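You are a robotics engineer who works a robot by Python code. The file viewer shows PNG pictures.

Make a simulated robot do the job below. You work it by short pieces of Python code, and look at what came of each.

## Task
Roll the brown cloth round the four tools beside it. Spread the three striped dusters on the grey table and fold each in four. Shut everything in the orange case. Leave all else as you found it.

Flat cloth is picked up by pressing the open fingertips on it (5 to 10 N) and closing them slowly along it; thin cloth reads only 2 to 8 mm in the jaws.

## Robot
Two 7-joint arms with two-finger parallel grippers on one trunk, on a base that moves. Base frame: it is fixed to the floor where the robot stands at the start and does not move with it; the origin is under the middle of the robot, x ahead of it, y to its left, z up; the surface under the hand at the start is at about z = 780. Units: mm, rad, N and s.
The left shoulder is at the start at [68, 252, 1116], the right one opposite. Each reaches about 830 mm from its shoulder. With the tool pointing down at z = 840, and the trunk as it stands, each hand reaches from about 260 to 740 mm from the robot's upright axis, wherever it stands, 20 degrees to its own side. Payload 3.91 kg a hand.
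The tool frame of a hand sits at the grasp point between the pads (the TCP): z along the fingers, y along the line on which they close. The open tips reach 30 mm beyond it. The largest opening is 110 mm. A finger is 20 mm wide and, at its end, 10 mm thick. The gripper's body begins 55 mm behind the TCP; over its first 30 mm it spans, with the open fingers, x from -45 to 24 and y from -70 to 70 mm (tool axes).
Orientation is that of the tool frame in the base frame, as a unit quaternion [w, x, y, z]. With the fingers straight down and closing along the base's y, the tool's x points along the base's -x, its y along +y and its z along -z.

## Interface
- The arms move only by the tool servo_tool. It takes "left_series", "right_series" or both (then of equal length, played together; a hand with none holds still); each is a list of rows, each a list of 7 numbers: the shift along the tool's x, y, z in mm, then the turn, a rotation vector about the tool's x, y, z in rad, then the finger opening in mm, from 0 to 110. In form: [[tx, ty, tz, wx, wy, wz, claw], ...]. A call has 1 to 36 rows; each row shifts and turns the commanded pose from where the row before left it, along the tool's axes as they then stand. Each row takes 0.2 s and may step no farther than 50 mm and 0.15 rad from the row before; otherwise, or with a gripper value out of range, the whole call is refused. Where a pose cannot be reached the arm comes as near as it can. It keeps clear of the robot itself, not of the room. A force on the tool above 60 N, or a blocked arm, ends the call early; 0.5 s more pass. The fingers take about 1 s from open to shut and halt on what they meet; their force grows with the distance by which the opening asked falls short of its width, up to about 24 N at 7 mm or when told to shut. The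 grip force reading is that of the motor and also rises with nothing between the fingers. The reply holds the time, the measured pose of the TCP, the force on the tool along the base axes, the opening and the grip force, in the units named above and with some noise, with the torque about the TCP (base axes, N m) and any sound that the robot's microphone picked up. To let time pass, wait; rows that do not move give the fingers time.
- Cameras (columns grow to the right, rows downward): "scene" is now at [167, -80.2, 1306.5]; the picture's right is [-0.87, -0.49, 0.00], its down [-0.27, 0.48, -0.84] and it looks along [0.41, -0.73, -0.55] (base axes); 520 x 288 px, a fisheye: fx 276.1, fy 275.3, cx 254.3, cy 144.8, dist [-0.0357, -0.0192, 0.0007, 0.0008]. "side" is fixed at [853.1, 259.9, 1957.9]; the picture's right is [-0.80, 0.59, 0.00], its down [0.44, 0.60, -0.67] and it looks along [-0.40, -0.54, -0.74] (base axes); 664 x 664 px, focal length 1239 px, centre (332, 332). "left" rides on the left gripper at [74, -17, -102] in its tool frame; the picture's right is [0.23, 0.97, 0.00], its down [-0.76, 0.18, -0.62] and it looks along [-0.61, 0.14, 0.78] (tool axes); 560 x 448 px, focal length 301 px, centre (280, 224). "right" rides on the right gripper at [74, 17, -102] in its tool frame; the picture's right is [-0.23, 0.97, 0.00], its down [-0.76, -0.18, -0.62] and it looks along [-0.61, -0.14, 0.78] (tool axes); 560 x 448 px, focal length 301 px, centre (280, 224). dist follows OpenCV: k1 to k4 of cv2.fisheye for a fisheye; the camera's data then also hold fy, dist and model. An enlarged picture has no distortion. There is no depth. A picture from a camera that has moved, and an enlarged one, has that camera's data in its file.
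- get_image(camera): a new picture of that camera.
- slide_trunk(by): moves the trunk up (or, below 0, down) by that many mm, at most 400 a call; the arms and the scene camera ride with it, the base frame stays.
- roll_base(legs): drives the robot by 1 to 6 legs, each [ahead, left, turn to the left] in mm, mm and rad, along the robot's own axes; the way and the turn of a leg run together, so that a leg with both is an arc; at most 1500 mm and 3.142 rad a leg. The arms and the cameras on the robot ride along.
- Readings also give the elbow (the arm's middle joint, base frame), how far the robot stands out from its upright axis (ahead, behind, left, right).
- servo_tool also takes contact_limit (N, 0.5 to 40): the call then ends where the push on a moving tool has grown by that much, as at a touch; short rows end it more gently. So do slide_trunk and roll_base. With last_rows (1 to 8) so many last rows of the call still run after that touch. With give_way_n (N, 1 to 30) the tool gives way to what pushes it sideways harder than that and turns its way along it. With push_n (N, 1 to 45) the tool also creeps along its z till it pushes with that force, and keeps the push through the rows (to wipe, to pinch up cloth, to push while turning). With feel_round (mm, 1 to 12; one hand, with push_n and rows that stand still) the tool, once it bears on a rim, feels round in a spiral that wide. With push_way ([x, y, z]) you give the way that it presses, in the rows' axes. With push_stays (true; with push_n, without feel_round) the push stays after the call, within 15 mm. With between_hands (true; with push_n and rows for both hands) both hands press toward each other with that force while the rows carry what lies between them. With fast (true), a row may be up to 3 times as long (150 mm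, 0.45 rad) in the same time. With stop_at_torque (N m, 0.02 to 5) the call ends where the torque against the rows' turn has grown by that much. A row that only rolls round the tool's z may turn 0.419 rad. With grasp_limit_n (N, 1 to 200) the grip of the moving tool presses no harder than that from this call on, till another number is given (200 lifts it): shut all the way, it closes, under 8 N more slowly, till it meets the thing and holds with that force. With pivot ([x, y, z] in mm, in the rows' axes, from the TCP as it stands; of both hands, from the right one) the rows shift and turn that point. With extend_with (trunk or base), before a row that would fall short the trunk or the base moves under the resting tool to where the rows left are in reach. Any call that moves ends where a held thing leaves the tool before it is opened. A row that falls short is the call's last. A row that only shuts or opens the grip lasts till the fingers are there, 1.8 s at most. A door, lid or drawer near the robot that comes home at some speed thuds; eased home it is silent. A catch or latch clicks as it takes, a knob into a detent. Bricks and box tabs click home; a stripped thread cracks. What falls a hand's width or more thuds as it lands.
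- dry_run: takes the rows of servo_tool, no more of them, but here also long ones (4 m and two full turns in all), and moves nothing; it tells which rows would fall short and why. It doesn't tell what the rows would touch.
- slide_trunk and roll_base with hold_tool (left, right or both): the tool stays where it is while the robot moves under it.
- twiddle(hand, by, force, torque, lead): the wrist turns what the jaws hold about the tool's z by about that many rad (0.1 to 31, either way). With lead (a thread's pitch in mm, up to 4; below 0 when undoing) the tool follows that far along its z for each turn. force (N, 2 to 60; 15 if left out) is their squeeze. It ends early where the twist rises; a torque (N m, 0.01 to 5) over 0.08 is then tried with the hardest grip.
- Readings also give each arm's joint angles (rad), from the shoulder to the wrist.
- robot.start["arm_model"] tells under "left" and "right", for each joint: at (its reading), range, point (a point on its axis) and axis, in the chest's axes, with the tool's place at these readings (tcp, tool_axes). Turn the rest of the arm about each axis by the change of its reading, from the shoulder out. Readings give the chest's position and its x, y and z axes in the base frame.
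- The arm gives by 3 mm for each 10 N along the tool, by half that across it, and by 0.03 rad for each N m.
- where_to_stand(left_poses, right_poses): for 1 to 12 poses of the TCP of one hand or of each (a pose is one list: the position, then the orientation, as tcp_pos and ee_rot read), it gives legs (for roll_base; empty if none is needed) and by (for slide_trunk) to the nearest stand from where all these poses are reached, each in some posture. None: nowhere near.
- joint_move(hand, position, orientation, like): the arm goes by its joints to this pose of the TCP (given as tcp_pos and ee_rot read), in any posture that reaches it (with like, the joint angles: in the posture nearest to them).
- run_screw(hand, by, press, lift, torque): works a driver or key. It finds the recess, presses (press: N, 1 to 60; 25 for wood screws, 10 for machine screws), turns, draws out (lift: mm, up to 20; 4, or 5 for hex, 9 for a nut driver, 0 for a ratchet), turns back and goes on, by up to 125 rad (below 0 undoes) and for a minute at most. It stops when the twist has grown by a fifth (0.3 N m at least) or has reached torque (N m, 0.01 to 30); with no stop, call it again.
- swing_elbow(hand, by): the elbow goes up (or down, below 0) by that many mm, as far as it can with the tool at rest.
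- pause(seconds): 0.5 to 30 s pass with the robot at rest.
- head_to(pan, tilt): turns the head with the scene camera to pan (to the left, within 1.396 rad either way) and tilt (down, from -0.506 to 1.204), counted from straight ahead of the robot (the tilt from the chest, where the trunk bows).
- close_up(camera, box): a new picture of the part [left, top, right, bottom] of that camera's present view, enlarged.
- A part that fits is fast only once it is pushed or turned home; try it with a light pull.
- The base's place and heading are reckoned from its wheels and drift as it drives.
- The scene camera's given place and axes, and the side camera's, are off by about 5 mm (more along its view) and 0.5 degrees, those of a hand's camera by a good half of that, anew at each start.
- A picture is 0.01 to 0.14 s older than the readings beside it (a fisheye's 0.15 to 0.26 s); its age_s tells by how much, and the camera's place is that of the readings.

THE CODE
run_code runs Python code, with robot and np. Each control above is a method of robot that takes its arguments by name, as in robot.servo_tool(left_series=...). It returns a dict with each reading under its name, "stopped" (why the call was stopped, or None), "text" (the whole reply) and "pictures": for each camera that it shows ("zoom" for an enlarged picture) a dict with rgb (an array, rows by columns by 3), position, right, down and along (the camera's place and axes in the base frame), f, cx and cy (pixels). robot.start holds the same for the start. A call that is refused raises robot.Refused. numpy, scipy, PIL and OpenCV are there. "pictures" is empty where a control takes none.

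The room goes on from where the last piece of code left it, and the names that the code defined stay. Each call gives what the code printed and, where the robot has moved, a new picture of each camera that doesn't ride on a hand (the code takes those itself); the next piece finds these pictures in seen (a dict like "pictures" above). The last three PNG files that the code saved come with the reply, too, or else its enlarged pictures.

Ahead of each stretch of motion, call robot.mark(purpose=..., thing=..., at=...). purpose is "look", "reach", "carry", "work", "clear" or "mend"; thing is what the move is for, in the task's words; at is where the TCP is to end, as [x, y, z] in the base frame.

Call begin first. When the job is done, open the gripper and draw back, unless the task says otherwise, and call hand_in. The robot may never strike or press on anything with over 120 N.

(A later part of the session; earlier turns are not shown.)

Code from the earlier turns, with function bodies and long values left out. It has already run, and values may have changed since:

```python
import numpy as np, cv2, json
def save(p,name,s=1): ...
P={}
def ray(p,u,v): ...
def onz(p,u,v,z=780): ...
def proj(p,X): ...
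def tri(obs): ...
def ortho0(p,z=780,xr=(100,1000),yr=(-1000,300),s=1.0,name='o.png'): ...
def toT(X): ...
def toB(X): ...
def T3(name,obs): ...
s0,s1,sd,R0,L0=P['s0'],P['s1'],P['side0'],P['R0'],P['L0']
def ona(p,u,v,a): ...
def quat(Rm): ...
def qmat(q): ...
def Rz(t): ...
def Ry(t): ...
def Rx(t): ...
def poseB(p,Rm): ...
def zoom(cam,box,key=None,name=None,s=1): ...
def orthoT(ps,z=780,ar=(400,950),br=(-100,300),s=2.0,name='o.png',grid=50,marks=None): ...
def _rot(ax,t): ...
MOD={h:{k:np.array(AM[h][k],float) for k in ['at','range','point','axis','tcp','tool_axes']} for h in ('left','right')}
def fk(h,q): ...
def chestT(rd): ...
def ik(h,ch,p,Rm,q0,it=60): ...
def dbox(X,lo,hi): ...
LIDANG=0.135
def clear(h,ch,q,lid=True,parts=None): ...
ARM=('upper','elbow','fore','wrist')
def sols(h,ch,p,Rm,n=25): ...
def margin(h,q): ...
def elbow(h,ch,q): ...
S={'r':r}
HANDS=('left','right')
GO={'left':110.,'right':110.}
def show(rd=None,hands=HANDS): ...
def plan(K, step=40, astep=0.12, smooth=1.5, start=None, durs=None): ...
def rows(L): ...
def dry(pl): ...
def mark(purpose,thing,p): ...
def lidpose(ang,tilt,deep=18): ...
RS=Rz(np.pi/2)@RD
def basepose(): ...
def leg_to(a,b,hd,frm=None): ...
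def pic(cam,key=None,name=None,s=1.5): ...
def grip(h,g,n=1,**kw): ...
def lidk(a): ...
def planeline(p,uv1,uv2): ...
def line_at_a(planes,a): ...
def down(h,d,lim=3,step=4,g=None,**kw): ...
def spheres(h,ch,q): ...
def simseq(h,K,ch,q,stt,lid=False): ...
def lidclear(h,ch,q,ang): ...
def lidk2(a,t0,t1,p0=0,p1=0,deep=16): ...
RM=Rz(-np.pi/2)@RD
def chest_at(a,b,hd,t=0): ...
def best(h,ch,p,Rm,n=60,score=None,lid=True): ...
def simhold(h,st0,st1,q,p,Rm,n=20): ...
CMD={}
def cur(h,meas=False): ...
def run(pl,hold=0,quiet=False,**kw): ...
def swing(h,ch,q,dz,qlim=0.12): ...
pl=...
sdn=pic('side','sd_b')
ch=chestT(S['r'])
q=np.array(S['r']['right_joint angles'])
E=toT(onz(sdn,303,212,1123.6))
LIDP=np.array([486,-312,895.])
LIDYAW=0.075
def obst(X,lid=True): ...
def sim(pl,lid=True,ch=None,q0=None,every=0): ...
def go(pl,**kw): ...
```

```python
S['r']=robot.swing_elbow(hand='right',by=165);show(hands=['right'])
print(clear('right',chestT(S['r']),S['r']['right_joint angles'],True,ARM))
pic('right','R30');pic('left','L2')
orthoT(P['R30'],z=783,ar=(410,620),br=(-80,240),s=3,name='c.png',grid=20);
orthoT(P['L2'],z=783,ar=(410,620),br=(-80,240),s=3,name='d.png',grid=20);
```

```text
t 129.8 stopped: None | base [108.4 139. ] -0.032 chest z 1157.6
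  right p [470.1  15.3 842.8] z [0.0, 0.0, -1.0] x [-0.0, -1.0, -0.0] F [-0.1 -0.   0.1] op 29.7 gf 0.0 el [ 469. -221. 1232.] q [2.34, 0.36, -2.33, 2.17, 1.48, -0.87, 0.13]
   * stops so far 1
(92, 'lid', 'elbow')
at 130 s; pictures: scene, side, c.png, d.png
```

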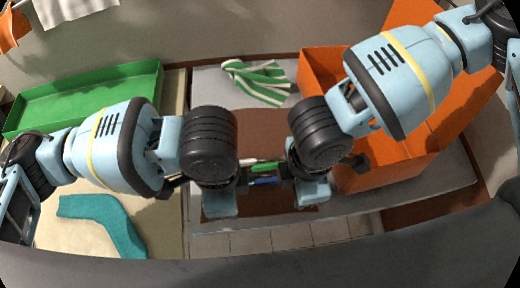

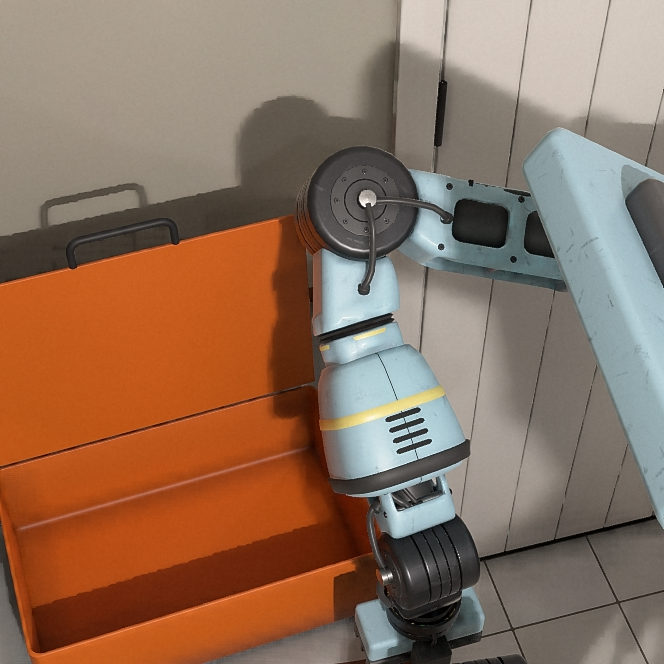

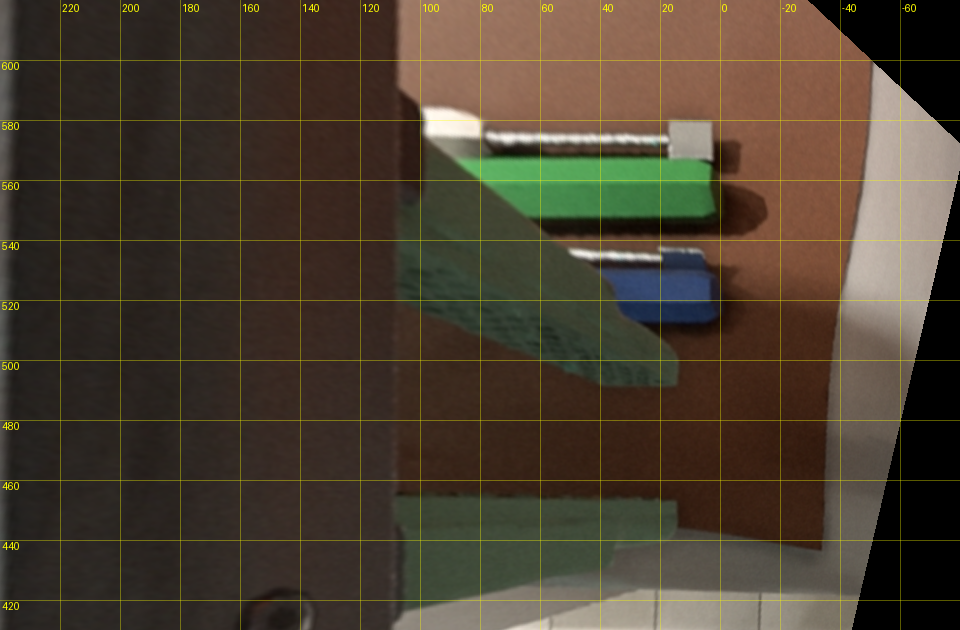

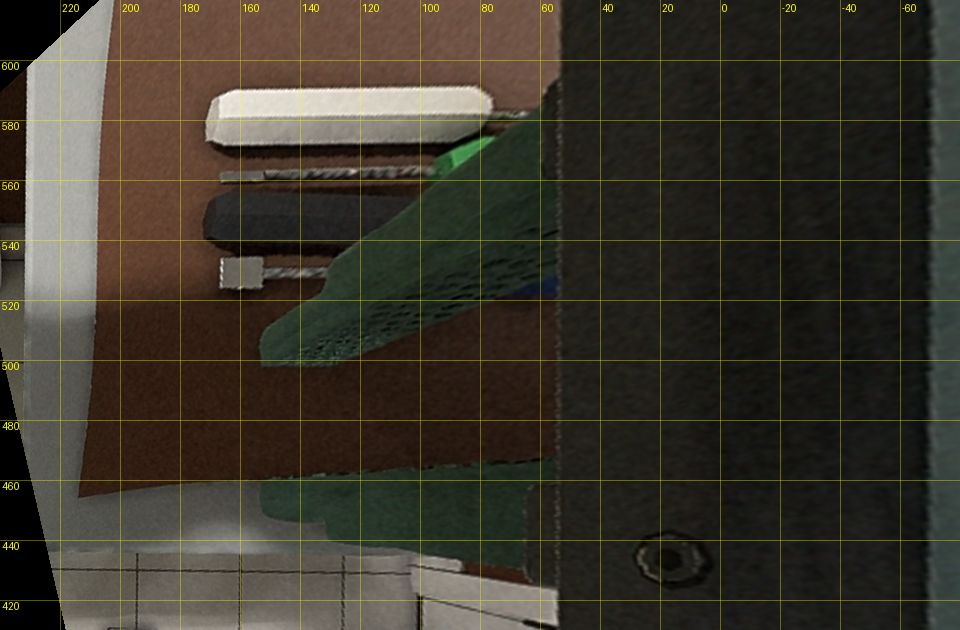

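```python
mark('reach','brown cloth',[466,15,812])
go(plan({'right':[([466,15,820],RS,30)],'left':[([481,160,820],RM,30)]},step=18,smooth=1),quiet=True)
def press(hs,f=6,n=5):
    rd=robot.servo_tool(**{h+'_series':[[0,0,0,0,0,0,GO[h]]]*n for h in hs},push_n=f);S['r']=rd
    for h in hs: CMD.pop(h,None)
    show(rd,hs);return rd
def pinch(hs,f=6,n=8,hold=2,g1=0):
    rd=robot.servo_tool(**{h+'_series':[[0,0,0,0,0,0,float(g)] for g in list(np.linspace(GO[h],g1,n+1)[1:])+[g1]*hold] for h in hs},**({'push_n':f} if f else {}));S['r']=rd
    for h in hs: CMD.pop(h,None);GO[h]=g1
    show(rd,hs);return rd
press(HANDS)
pic('right','R31','r.png');pic('left','L3','l.png');
```

```text
sim right worst (18, 'caseL', 'cam', 3) arm (87, 'lid', 'elbow', 3) ok True q [2.29, 0.33, -2.36, 2.15, 1.41, -0.85, 0.17]
 sim left worst (94, 'table', 'body', 3) arm (157, 'cream', 'fore', 3) ok True q [1.57, 0.36, -1.55, 1.97, 1.14, -1.61, 0.06]
dry 3 rows: every row is in reach
t 132.4 stopped: None | base [108.4 139. ] -0.032 chest z 1158.5
  left p [480.5 160.5 809.9] z [0.0, 0.0, -1.0] x [0.0, 1.0, 0.0] F [ 0.  -0.1  1.8] op 29.7 gf 0.1 el [ 469.3  468.2 1007.9] q [1.56, 0.36, -1.57, 1.96, 1.11, -1.59, 0.05]
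  right p [465.9  14.8 811.1] z [-0.0, 0.0, -1.0] x [0.0, -1.0, -0.0] F [-0.1 -0.4  3.4] op 29.7 gf 0.1 el [ 473.8 -230.8 1189. ] q [2.2, 0.39, -2.29, 2.13, 1.35, -0.93, 0.15]
   * left_mean force [-0.22, -0.14, 0.44]
   * right_mean force [0.06, 0.03, 0.32]
   * left joints allow a turn about the tool's z of [3.142, -3.142]
   * right joints allow a turn about the tool's z of [2.967, -3.142]
   * stops so far 1
at 132 s; pictures: scene, side, r.png, l.png
```

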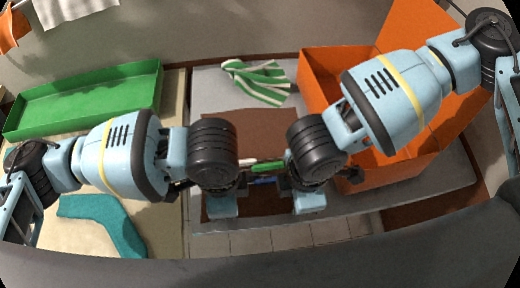

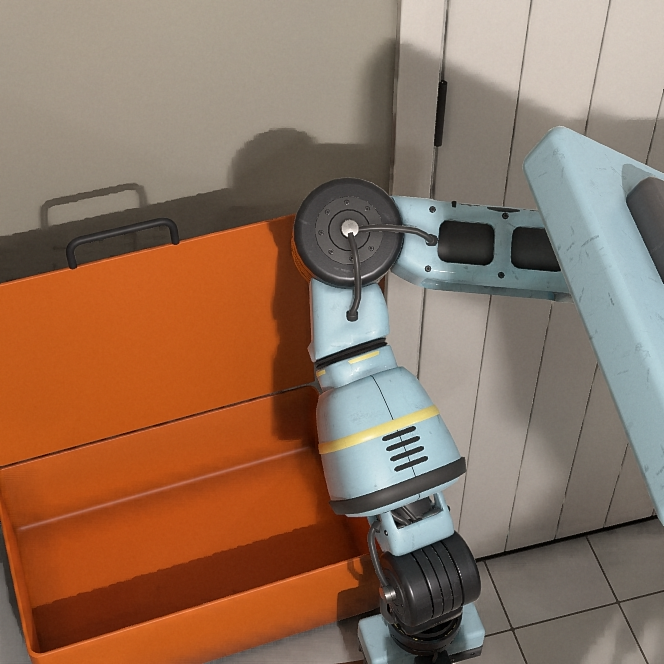

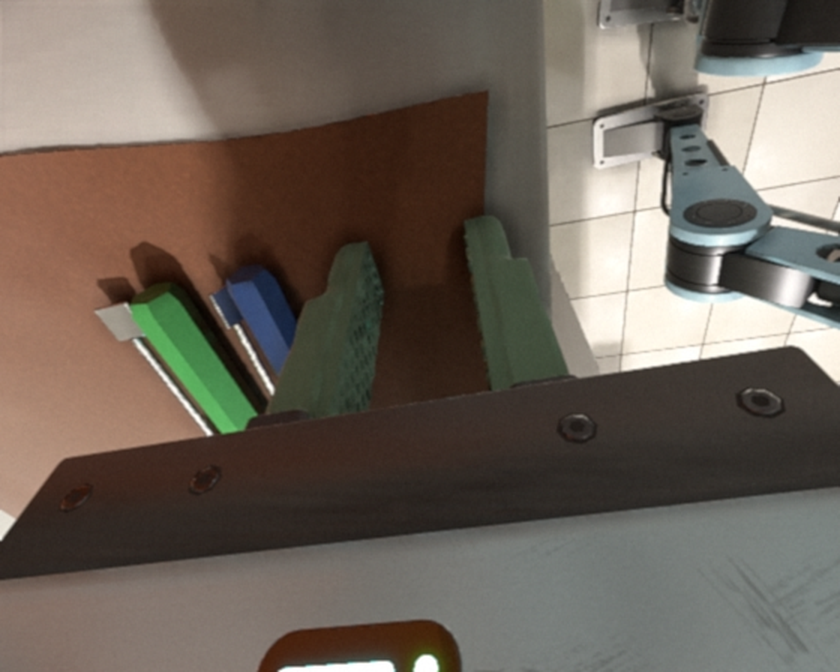

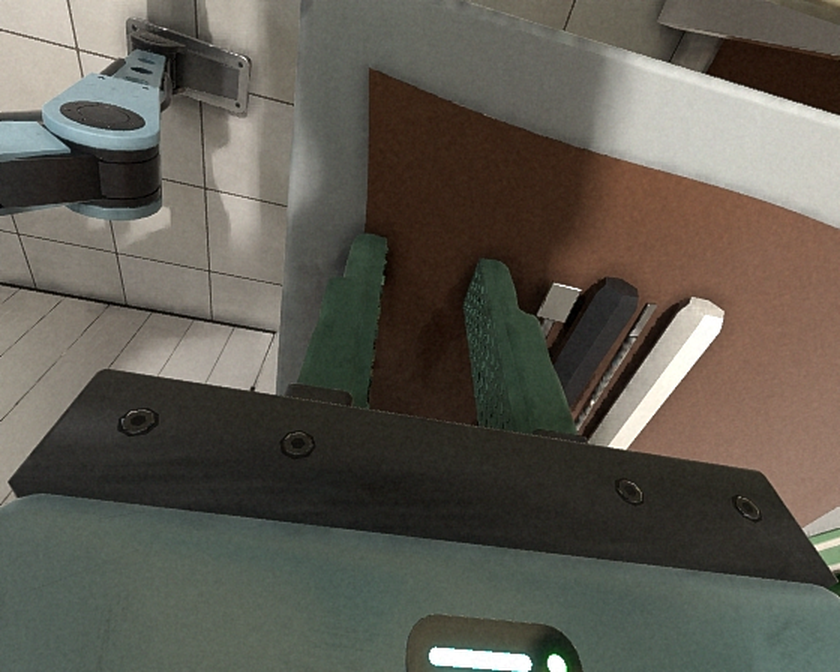

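```python
def pinch(hs,f=7,n=8,pre=2,hold=2,g1=0):
    rd=robot.servo_tool(**{h+'_series':[[0,0,0,0,0,0,float(g)] for g in [GO[h]]*pre+list(np.linspace(GO[h],g1,n+1)[1:])+[g1]*hold] for h in hs},**({'push_n':f} if f else {}));S['r']=rd
    for h in hs: CMD.pop(h,None);GO[h]=g1
    show(rd,hs);return rd
mark('work','brown cloth',[466,15,811])
pinch(HANDS)
pic('right','R32','r.png');pic('left','L4','l.png');
```

```text
t 136.7 stopped: None | base [108.4 139. ] -0.032 chest z 1158.5
  left p [480.8 160.1 809.5] z [-0.0, -0.0, -1.0] x [0.0, 1.0, -0.0] F [-1.5 -0.5  6.4] op 8.3 gf 15.5 el [ 468.8  468.9 1007.1] q [1.56, 0.36, -1.56, 1.96, 1.12, -1.58, 0.04]
  right p [465.1  15.2 810.8] z [0.0, 0.0, -1.0] x [0.0, -1.0, -0.0] F [-1.2 -0.6  5.7] op 0.0 gf 19.0 el [ 473.9 -230.9 1188. ] q [2.2, 0.39, -2.29, 2.13, 1.35, -0.93, 0.15]
   * left_mean force [-1.17, 0.77, 6.61]
   * right_mean force [-0.38, -0.21, 6.65]
   * left joints allow a turn about the tool's z of [3.142, -3.142]
   * right joints allow a turn about the tool's z of [2.967, -3.142]
   * stops so far 1
at 137 s; pictures: scene, side, r.png, l.png
```

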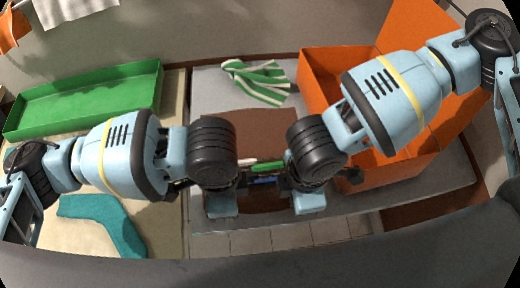

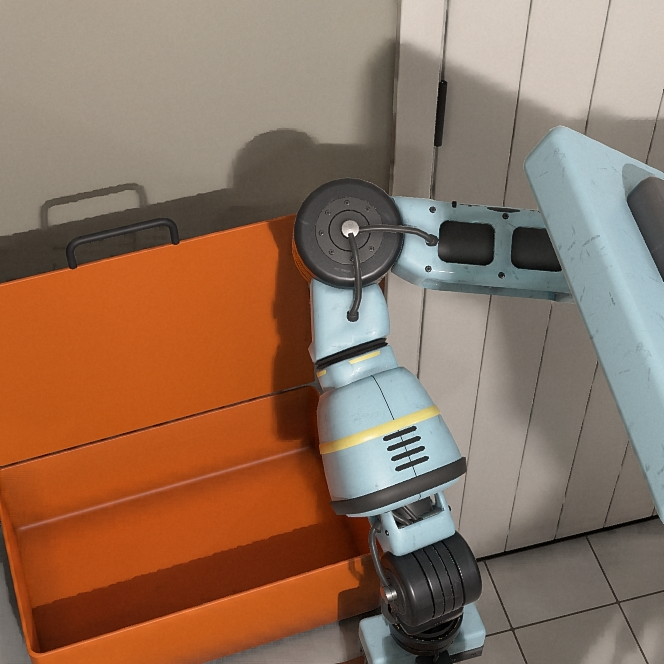

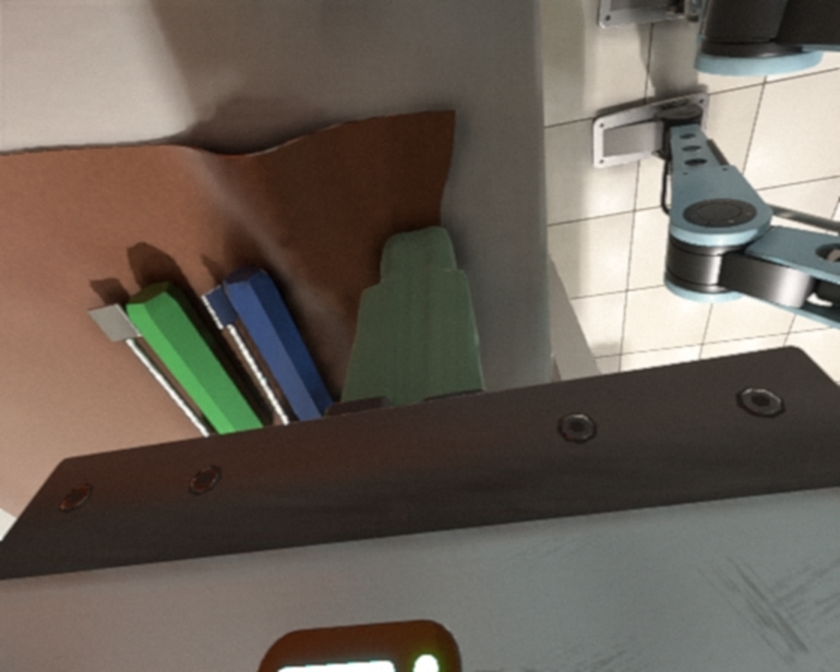

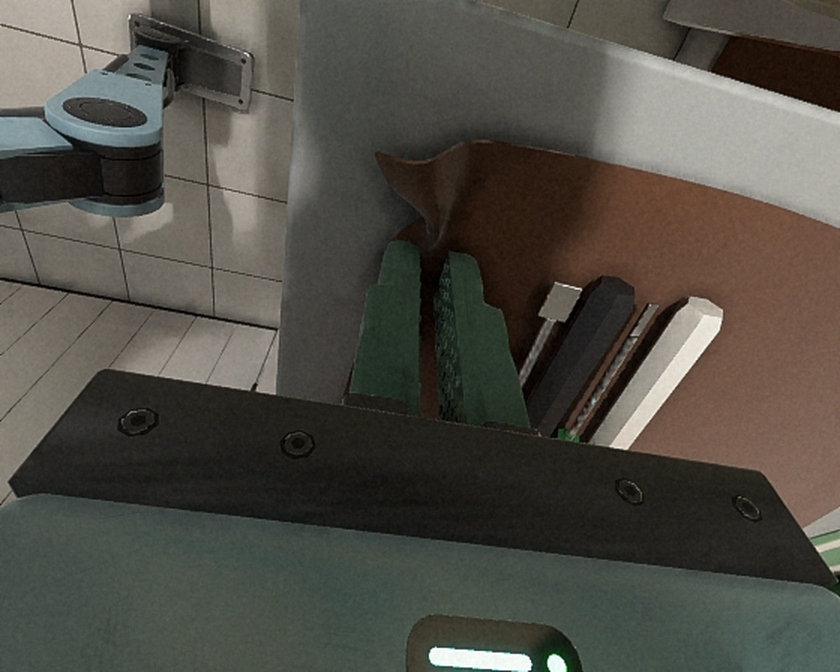

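```python
mark('mend','brown cloth',[487,-12,811])
p,Rm,_=cur('right')
go(plan({'right':[([467,13,826],RS,10),([486,-12,828],RS,50)]},step=15,smooth=1),hold=1)
pic('right','R33','r.png')
orthoT(P['R33'],z=783,ar=(410,620),br=(-100,100),s=4,name='c.png',grid=20);
```

```text
sim right worst (11, 'caseN', 'cam', 0) arm (49, 'lid', 'elbow', 5) ok True q [2.26, 0.47, -2.3, 2.12, 1.43, -0.94, 0.02]
dry 5 rows: every row is in reach
t 138.3 stopped: None | base [108.4 139. ] -0.032 chest z 1156.5
  right p [486.6 -12.1 828.1] z [-0.0, 0.0, -1.0] x [0.0, -1.0, -0.0] F [0.  0.2 0.2] op 49.9 gf 0.1 el [ 456.8 -270.4 1184. ] q [2.2, 0.52, -2.22, 2.12, 1.41, -1.01, -0.01]
   * right joints allow a turn about the tool's z of [3.142, -2.967]
   * stops so far 1
at 138 s; pictures: scene, side, r.png, c.png
```

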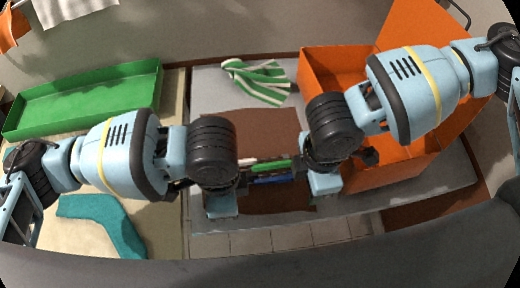

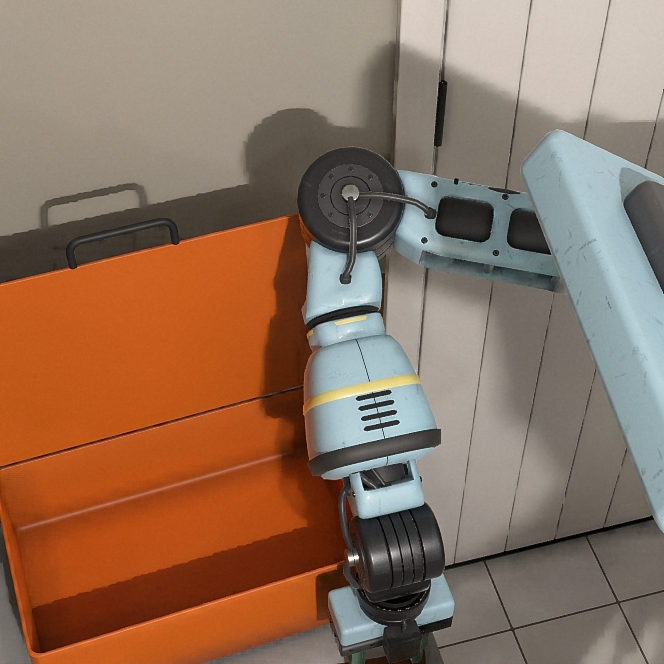

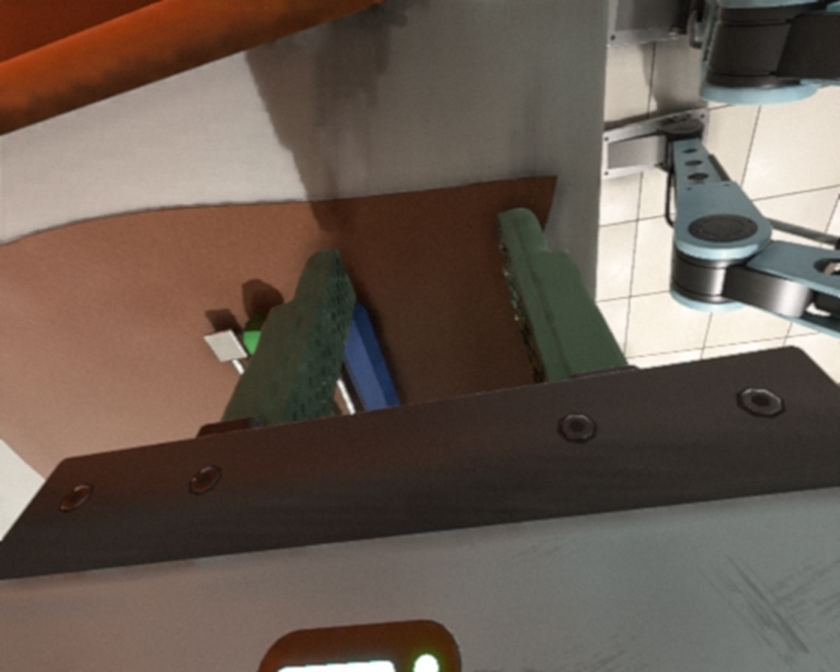

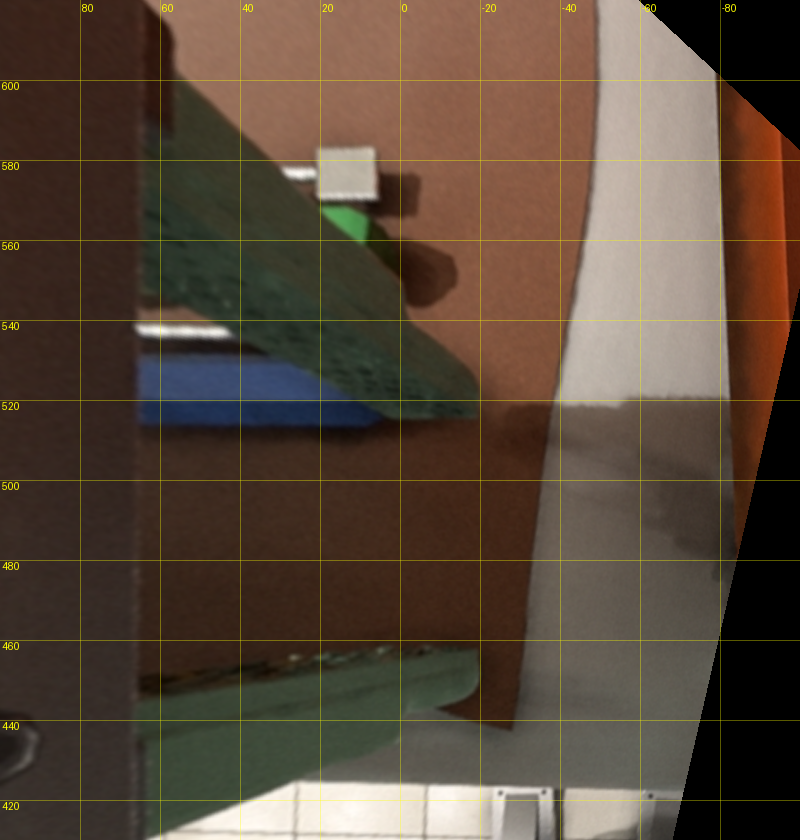

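```python
go(plan({'right':[([476,-8,814],RS,50)]},step=12,smooth=1),quiet=True)
mark('work','brown cloth',[476,-8,811])
pinch(['right'],f=7,n=10,pre=5)
pic('right','R34','r.png');pic('left','L5','l.png');
```

```text
sim right worst (5, 'caseN', 'cam', 3) arm (26, 'lid', 'elbow', 2) ok True q [2.17, 0.5, -2.24, 2.14, 1.35, -1.0, 0.06]
dry 3 rows: every row is in reach
t 144.8 stopped: None | base [108.5 139.1] -0.03 chest z 1156.6
  right p [476.2  -7.7 810.7] z [0.0, -0.0, -1.0] x [-0.0, -1.0, 0.0] F [-0.1  1.   6.7] op 2.5 gf 24.0 el [ 461.8 -264.2 1171. ] q [2.16, 0.5, -2.23, 2.13, 1.34, -1.01, 0.06]
   * left_mean force [0.65, -0.14, 7.22]
   * right_mean force [-0.59, 0.39, 6.64]
   * right joints allow a turn about the tool's z of [3.142, -3.142]
   * stops so far 1
at 145 s; pictures: scene, side, r.png, l.png
```

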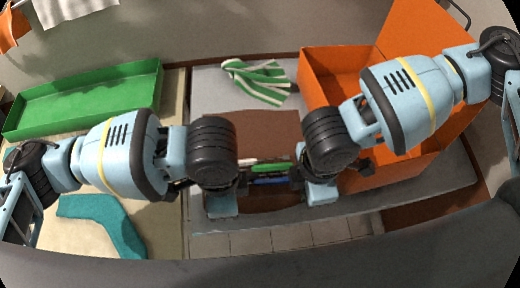

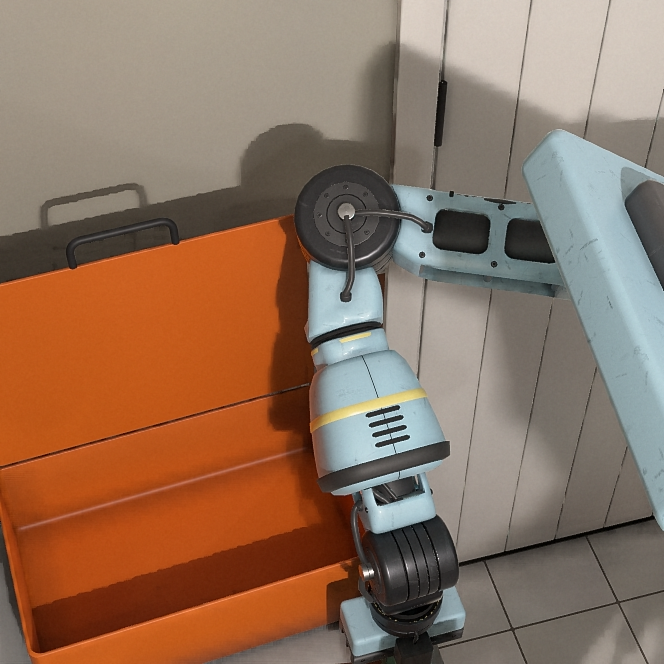

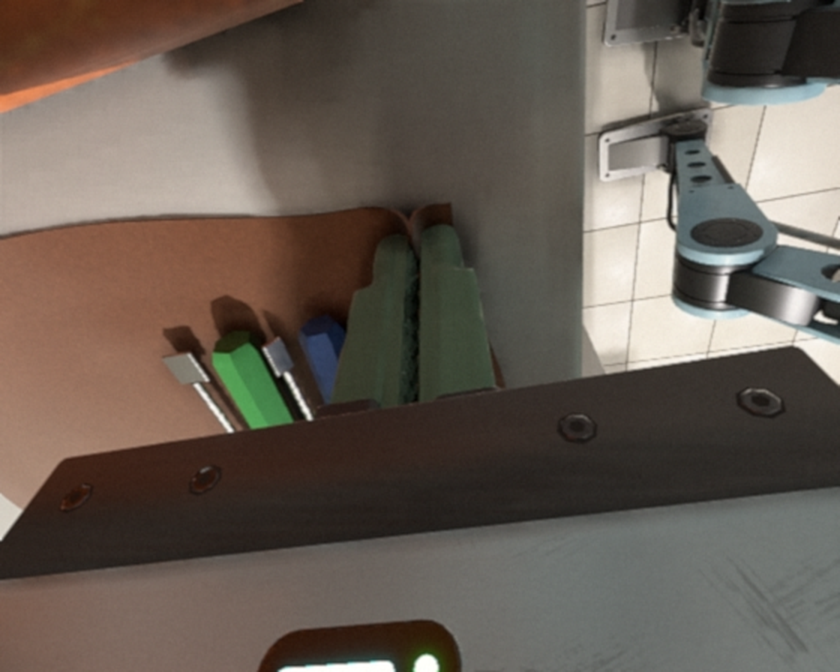

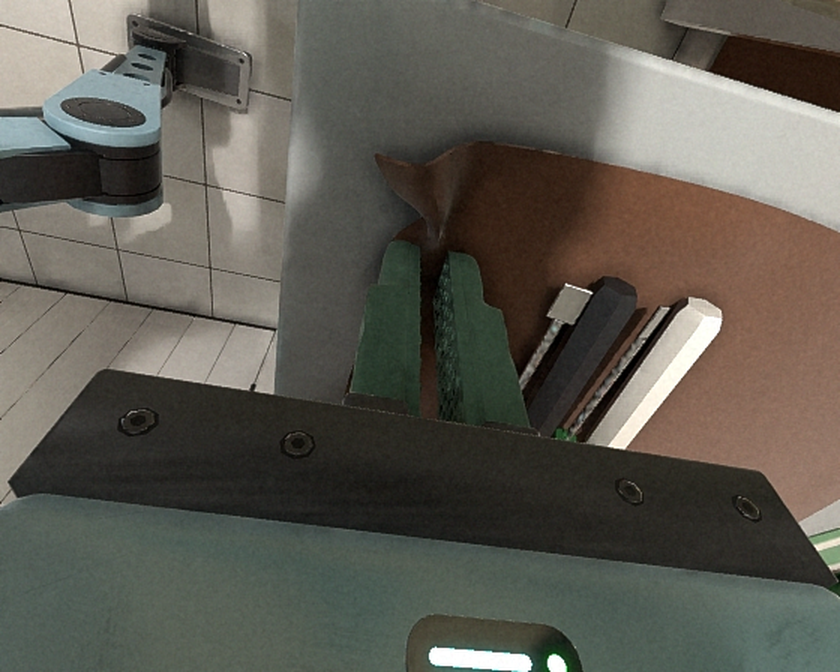

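```python
mark('work','brown cloth',[540,-8,838])
pl=plan({'right':[([484,-7,826],RS),([505,-7,840],RS),([535,-6,840],RS)],'left':[([490,160,828],RM),([518,160,845],RM),([552,160,842],RM)]},step=12,smooth=1)
go(pl)
pic('right','R35','r.png');pic('left','L6','l.png');zoom('scene',[190,100,330,240],'sc6','a.png',1.6);
```

```text
sim right worst (0, 'caseN', 'cam', 0) arm (24, 'lid', 'elbow', 0) ok True q [2.21, 0.49, -2.17, 1.96, 1.53, -1.04, -0.17]
 sim left worst (81, 'table', 'body', 0) arm (146, 'cream', 'fore', 0) ok True q [1.65, 0.34, -1.48, 1.77, 1.22, -1.6, -0.13]
dry 9 rows: every row is in reach
t 145.8 stopped: stopped in row 4 (left hand): the held thing left the tool; the commanded pose is now the measured one | base [108.4 139. ] -0.032 chest z 1156.6
  right p [488.4  -7.  828.2] z [0.0, -0.0, -1.0] x [0.0, -1.0, 0.0] F [-0.2  0.2 -0.2] op 2.5 gf 24.3 el [ 459.9 -267.  1182.3] q [2.19, 0.51, -2.2, 2.12, 1.41, -1.03, -0.0]
  left p [496.9 160.1 830.7] z [0.0, 0.01, -1.0] x [-0.0, 1.0, 0.01] F [-0.8 -0.1  0.2] op 0.0 gf 19.0 el [ 476.4  466.6 1018.2] q [1.6, 0.36, -1.52, 1.94, 1.17, -1.62, 0.02]
   * left joints allow a turn about the tool's z of [3.142, -3.142]
   * right joints allow a turn about the tool's z of [3.142, -2.967]
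   * stops so far 1
   * stopped in row 4 (left hand) the held thing left the tool; the commanded pose is now the measured one
at 146 s; pictures: scene, side, r.png, l.png, a.png
```

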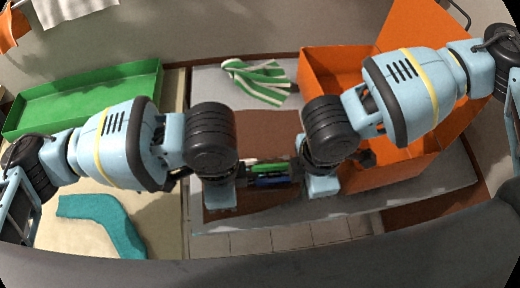

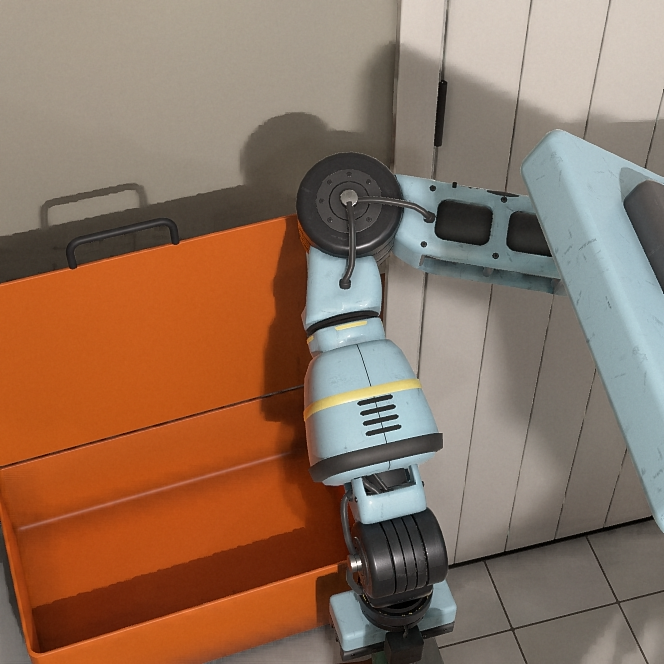

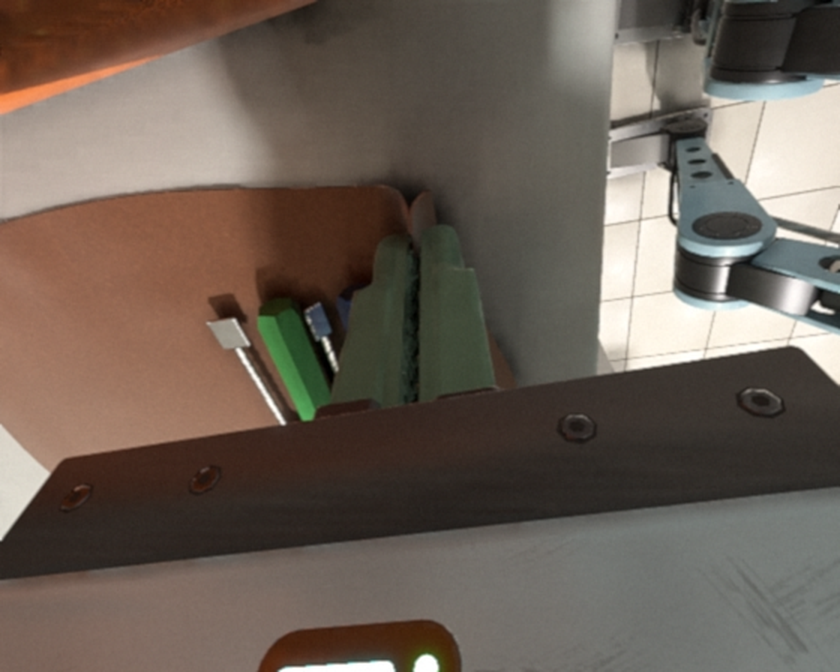

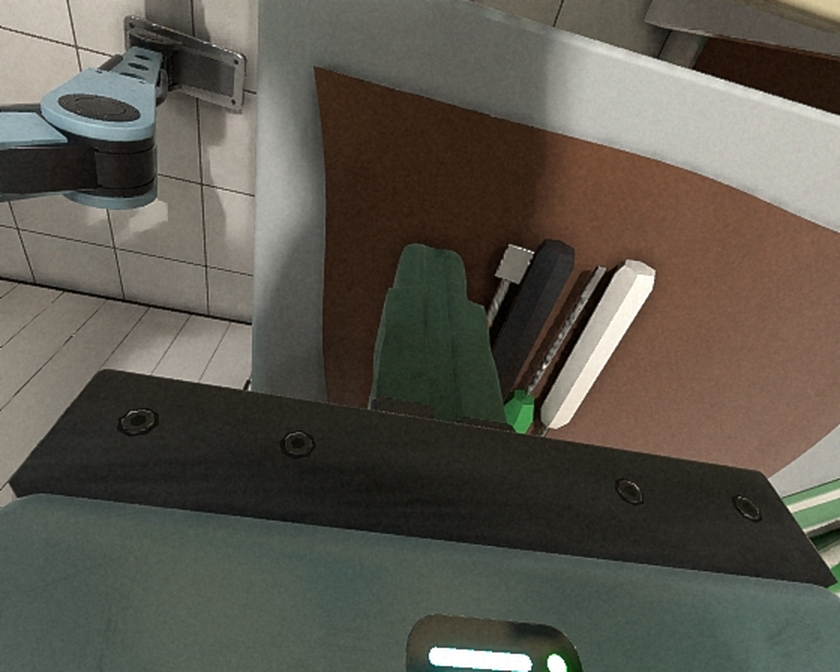

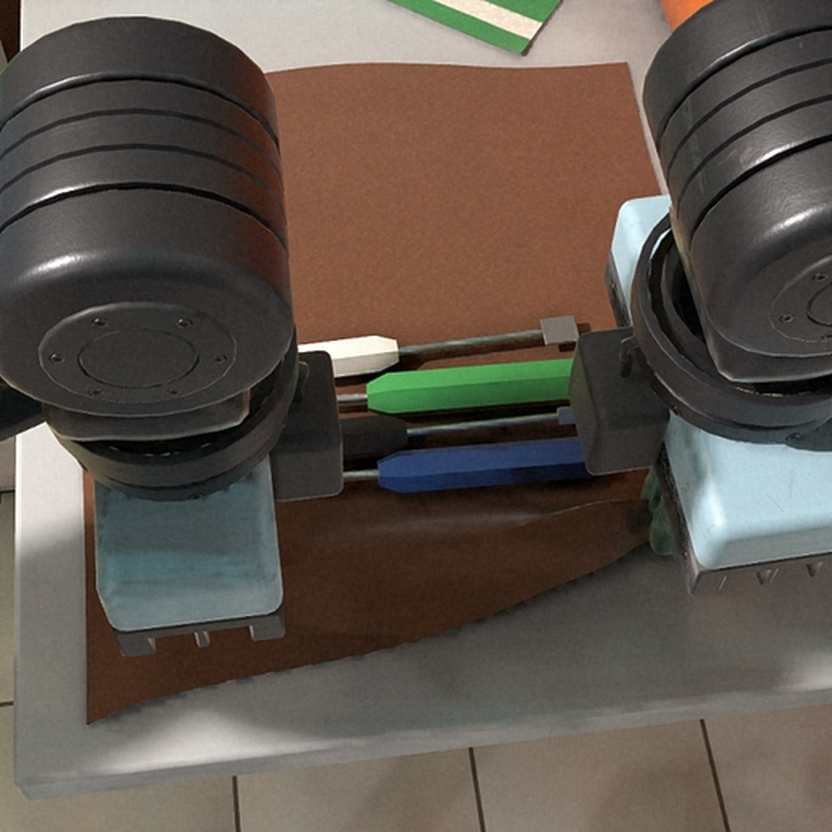

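```python
orthoT(P['L6'],z=783,ar=(410,620),br=(60,260),s=4,name='c.png',grid=20);
mark('mend','brown cloth',[489,188,810])
GO['left']=0
go(plan({'left':[([490,187,826],RM,50)]},step=12,smooth=1),hold=1,quiet=True)
pic('left','L7','l.png');orthoT(P['L7'],z=783,ar=(410,620),br=(60,260),s=4,name='d.png',grid=20);
```

```text
sim left worst (100, 'table', 'body', 4) arm (162, 'cream', 'fore', 4) ok True q [1.59, 0.45, -1.53, 2.02, 1.16, -1.61, 0.01]
dry 4 rows: every row is in reach
at 147 s; pictures: scene, side, c.png, l.png, d.png
```

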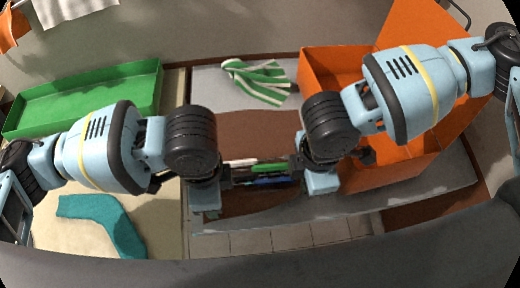

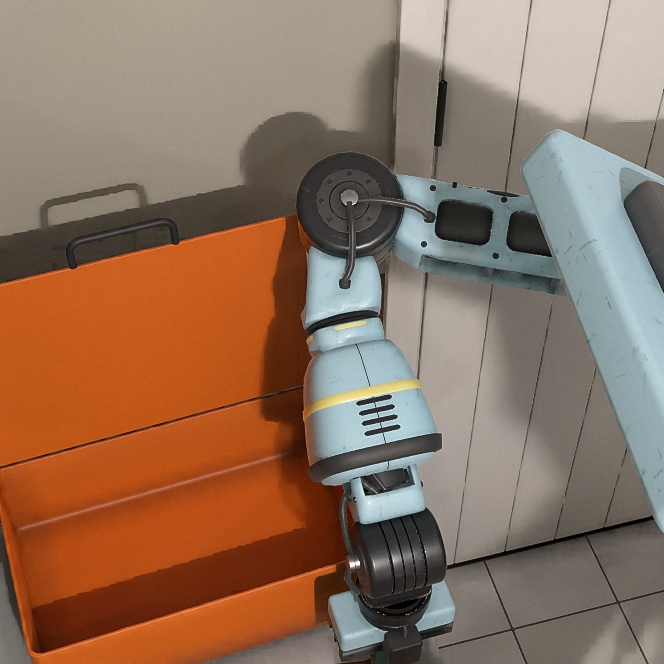

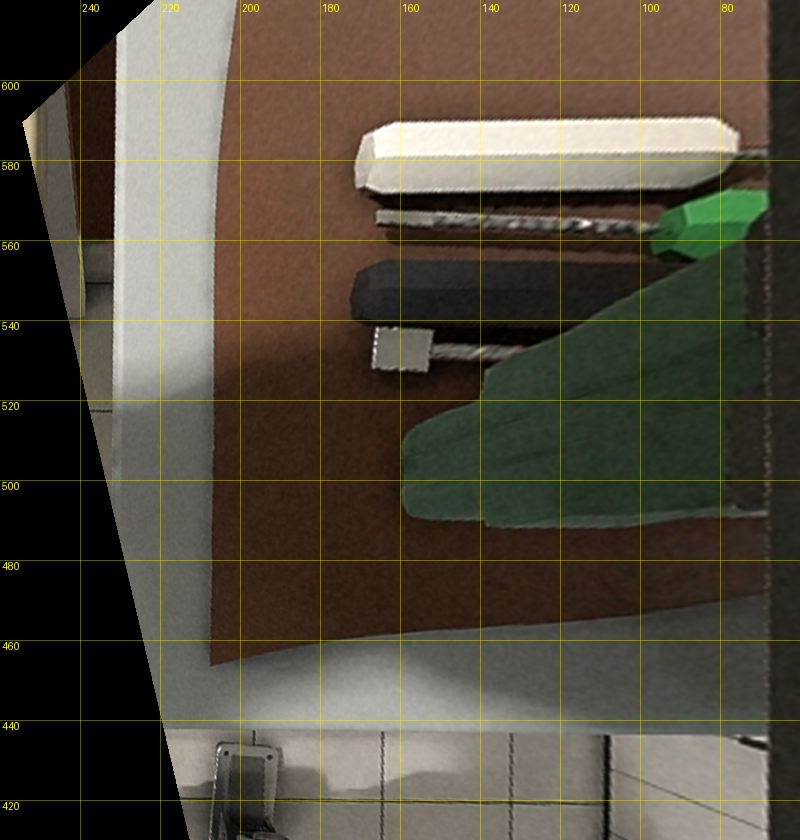

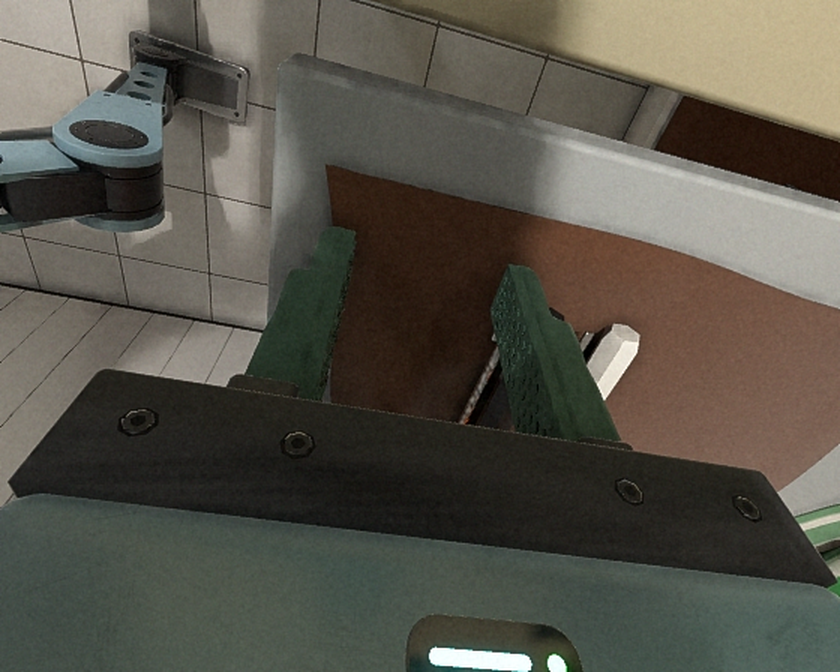

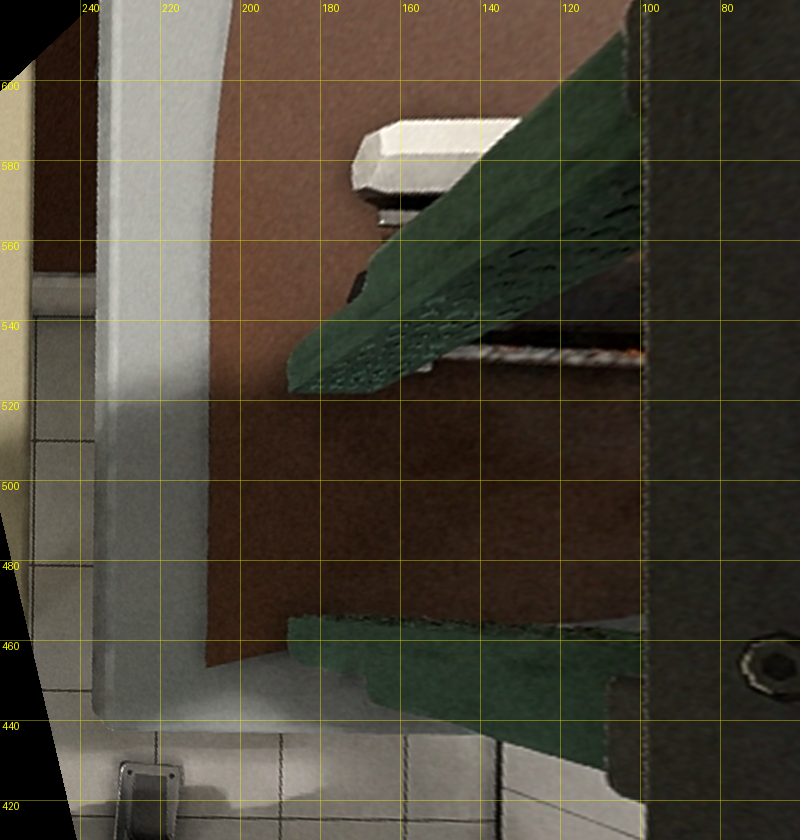

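```python
def pinch(hs,f=7,n=9,pre=5,hold=1,g1=0,keep=None,frac=1.0):
    ser={}
    for h in hs:
        Rm=cur(h)[1];gs=np.linspace(GO[h],g1,n+1);rw=[[0,0,0,0,0,0,float(GO[h])]]*pre
        kd=keep.get(h) if isinstance(keep,dict) else keep
        for g0_,g_ in zip(gs[:-1],gs[1:]):
            d=Rm.T@np.array(kd,float)*(g0_-g_)/2*frac if kd is not None else np.zeros(3)
            rw.append([*map(float,d),0,0,0,float(g_)])
        ser[h+'_series']=rw+[[0,0,0,0,0,0,float(g1)]]*hold
    rd=robot.servo_tool(**ser,**({'push_n':f} if f else {}));S['r']=rd
    for h in hs: CMD.pop(h,None);GO[h]=g1
    show(rd,hs);return rd
go(plan({'left':[([489.5,188,813],RM,50)]},step=12,smooth=1),quiet=True)
mark('work','brown cloth',[505,188,810])
pinch(['left'],keep=[1,0,0],frac=0.6)
pic('left','L8','l.png');
```

```text
sim left worst (87, 'table', 'body', 3) arm (152, 'cream', 'fore', 3) ok True q [1.57, 0.45, -1.54, 2.0, 1.13, -1.59, 0.0]
dry 3 rows: every row is in reach
t 151.1 stopped: None | base [108.5 139.1] -0.03 chest z 1156.6
  left p [504.4 186.8 809.6] z [0.0, -0.0, -1.0] x [0.0, 1.0, -0.0] F [-1.9 -0.2  7.5] op 9.7 gf 23.5 el [ 464.  493. 1011.] q [1.57, 0.44, -1.53, 1.95, 1.13, -1.57, -0.04]
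   * left joints allow a turn about the tool's z of [3.142, -3.316]
   * stops so far 1
at 151 s; pictures: scene, side, l.png
```

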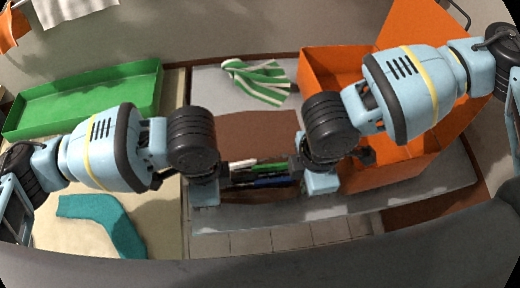

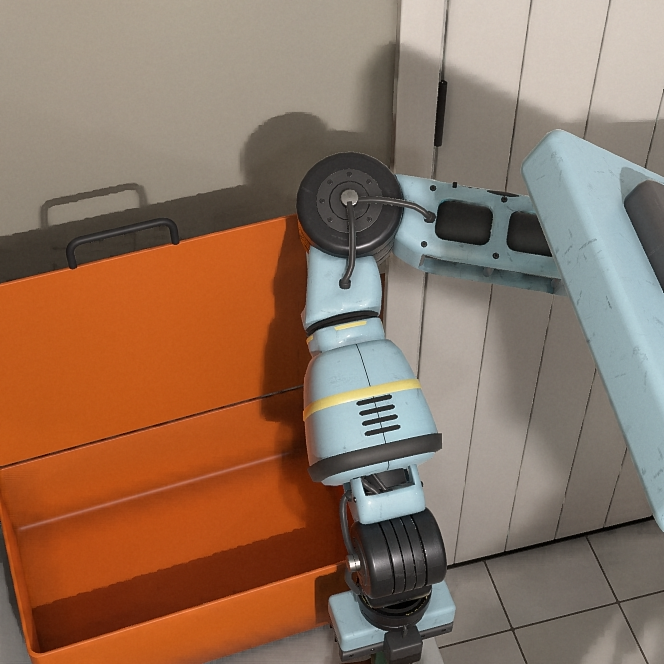

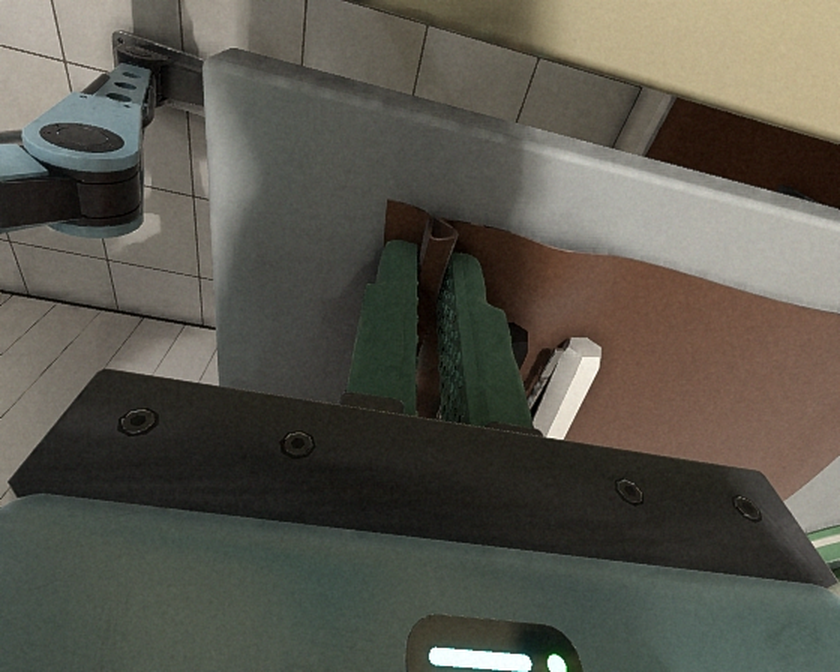

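```python
mark('work','brown cloth',[540,-6,838])
pl=plan({'right':[([498,-7,834],RS),([515,-7,840],RS),([545,-6,840],RS)],'left':[([510,187,824],RM),([526,187,838],RM),([557,186,839],RM)]},step=11,smooth=1)
go(pl)
pic('right','R36','r.png');pic('left','L9','l.png');zoom('scene',[190,100,330,240],'sc7','a.png',1.6);
```

```text
sim right worst (17, 'caseL', 'cam', 0) arm (28, 'lid', 'elbow', 0) ok True q [2.2, 0.49, -2.16, 1.93, 1.55, -1.04, -0.2]
 sim left worst (81, 'table', 'body', 0) arm (148, 'cream', 'fore', 0) ok True q [1.64, 0.41, -1.47, 1.8, 1.22, -1.59, -0.17]
dry 8 rows: every row is in reach
t 153.0 stopped: None | base [108.5 139.1] -0.032 chest z 1156.6
  right p [544.8  -6.1 839.7] z [0.0, -0.0, -1.0] x [0.0, -1.0, 0.0] F [-0.3  0.3 -0.1] op 2.5 gf 23.8 el [ 461.7 -261.1 1182.1] q [2.19, 0.49, -2.15, 1.93, 1.53, -1.06, -0.2]
  left p [557.6 186.5 838.8] z [-0.0, 0.0, -1.0] x [-0.0, 1.0, 0.0] F [-0.7 -0.2 -0.1] op 9.7 gf 23.2 el [ 476.4  483.7 1031. ] q [1.63, 0.41, -1.47, 1.8, 1.22, -1.6, -0.17]
   * left joints allow a turn about the tool's z of [2.793, -3.316]
   * right joints allow a turn about the tool's z of [3.142, -2.793]
   * stops so far 1
at 153 s; pictures: scene, side, r.png, l.png, a.png
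```

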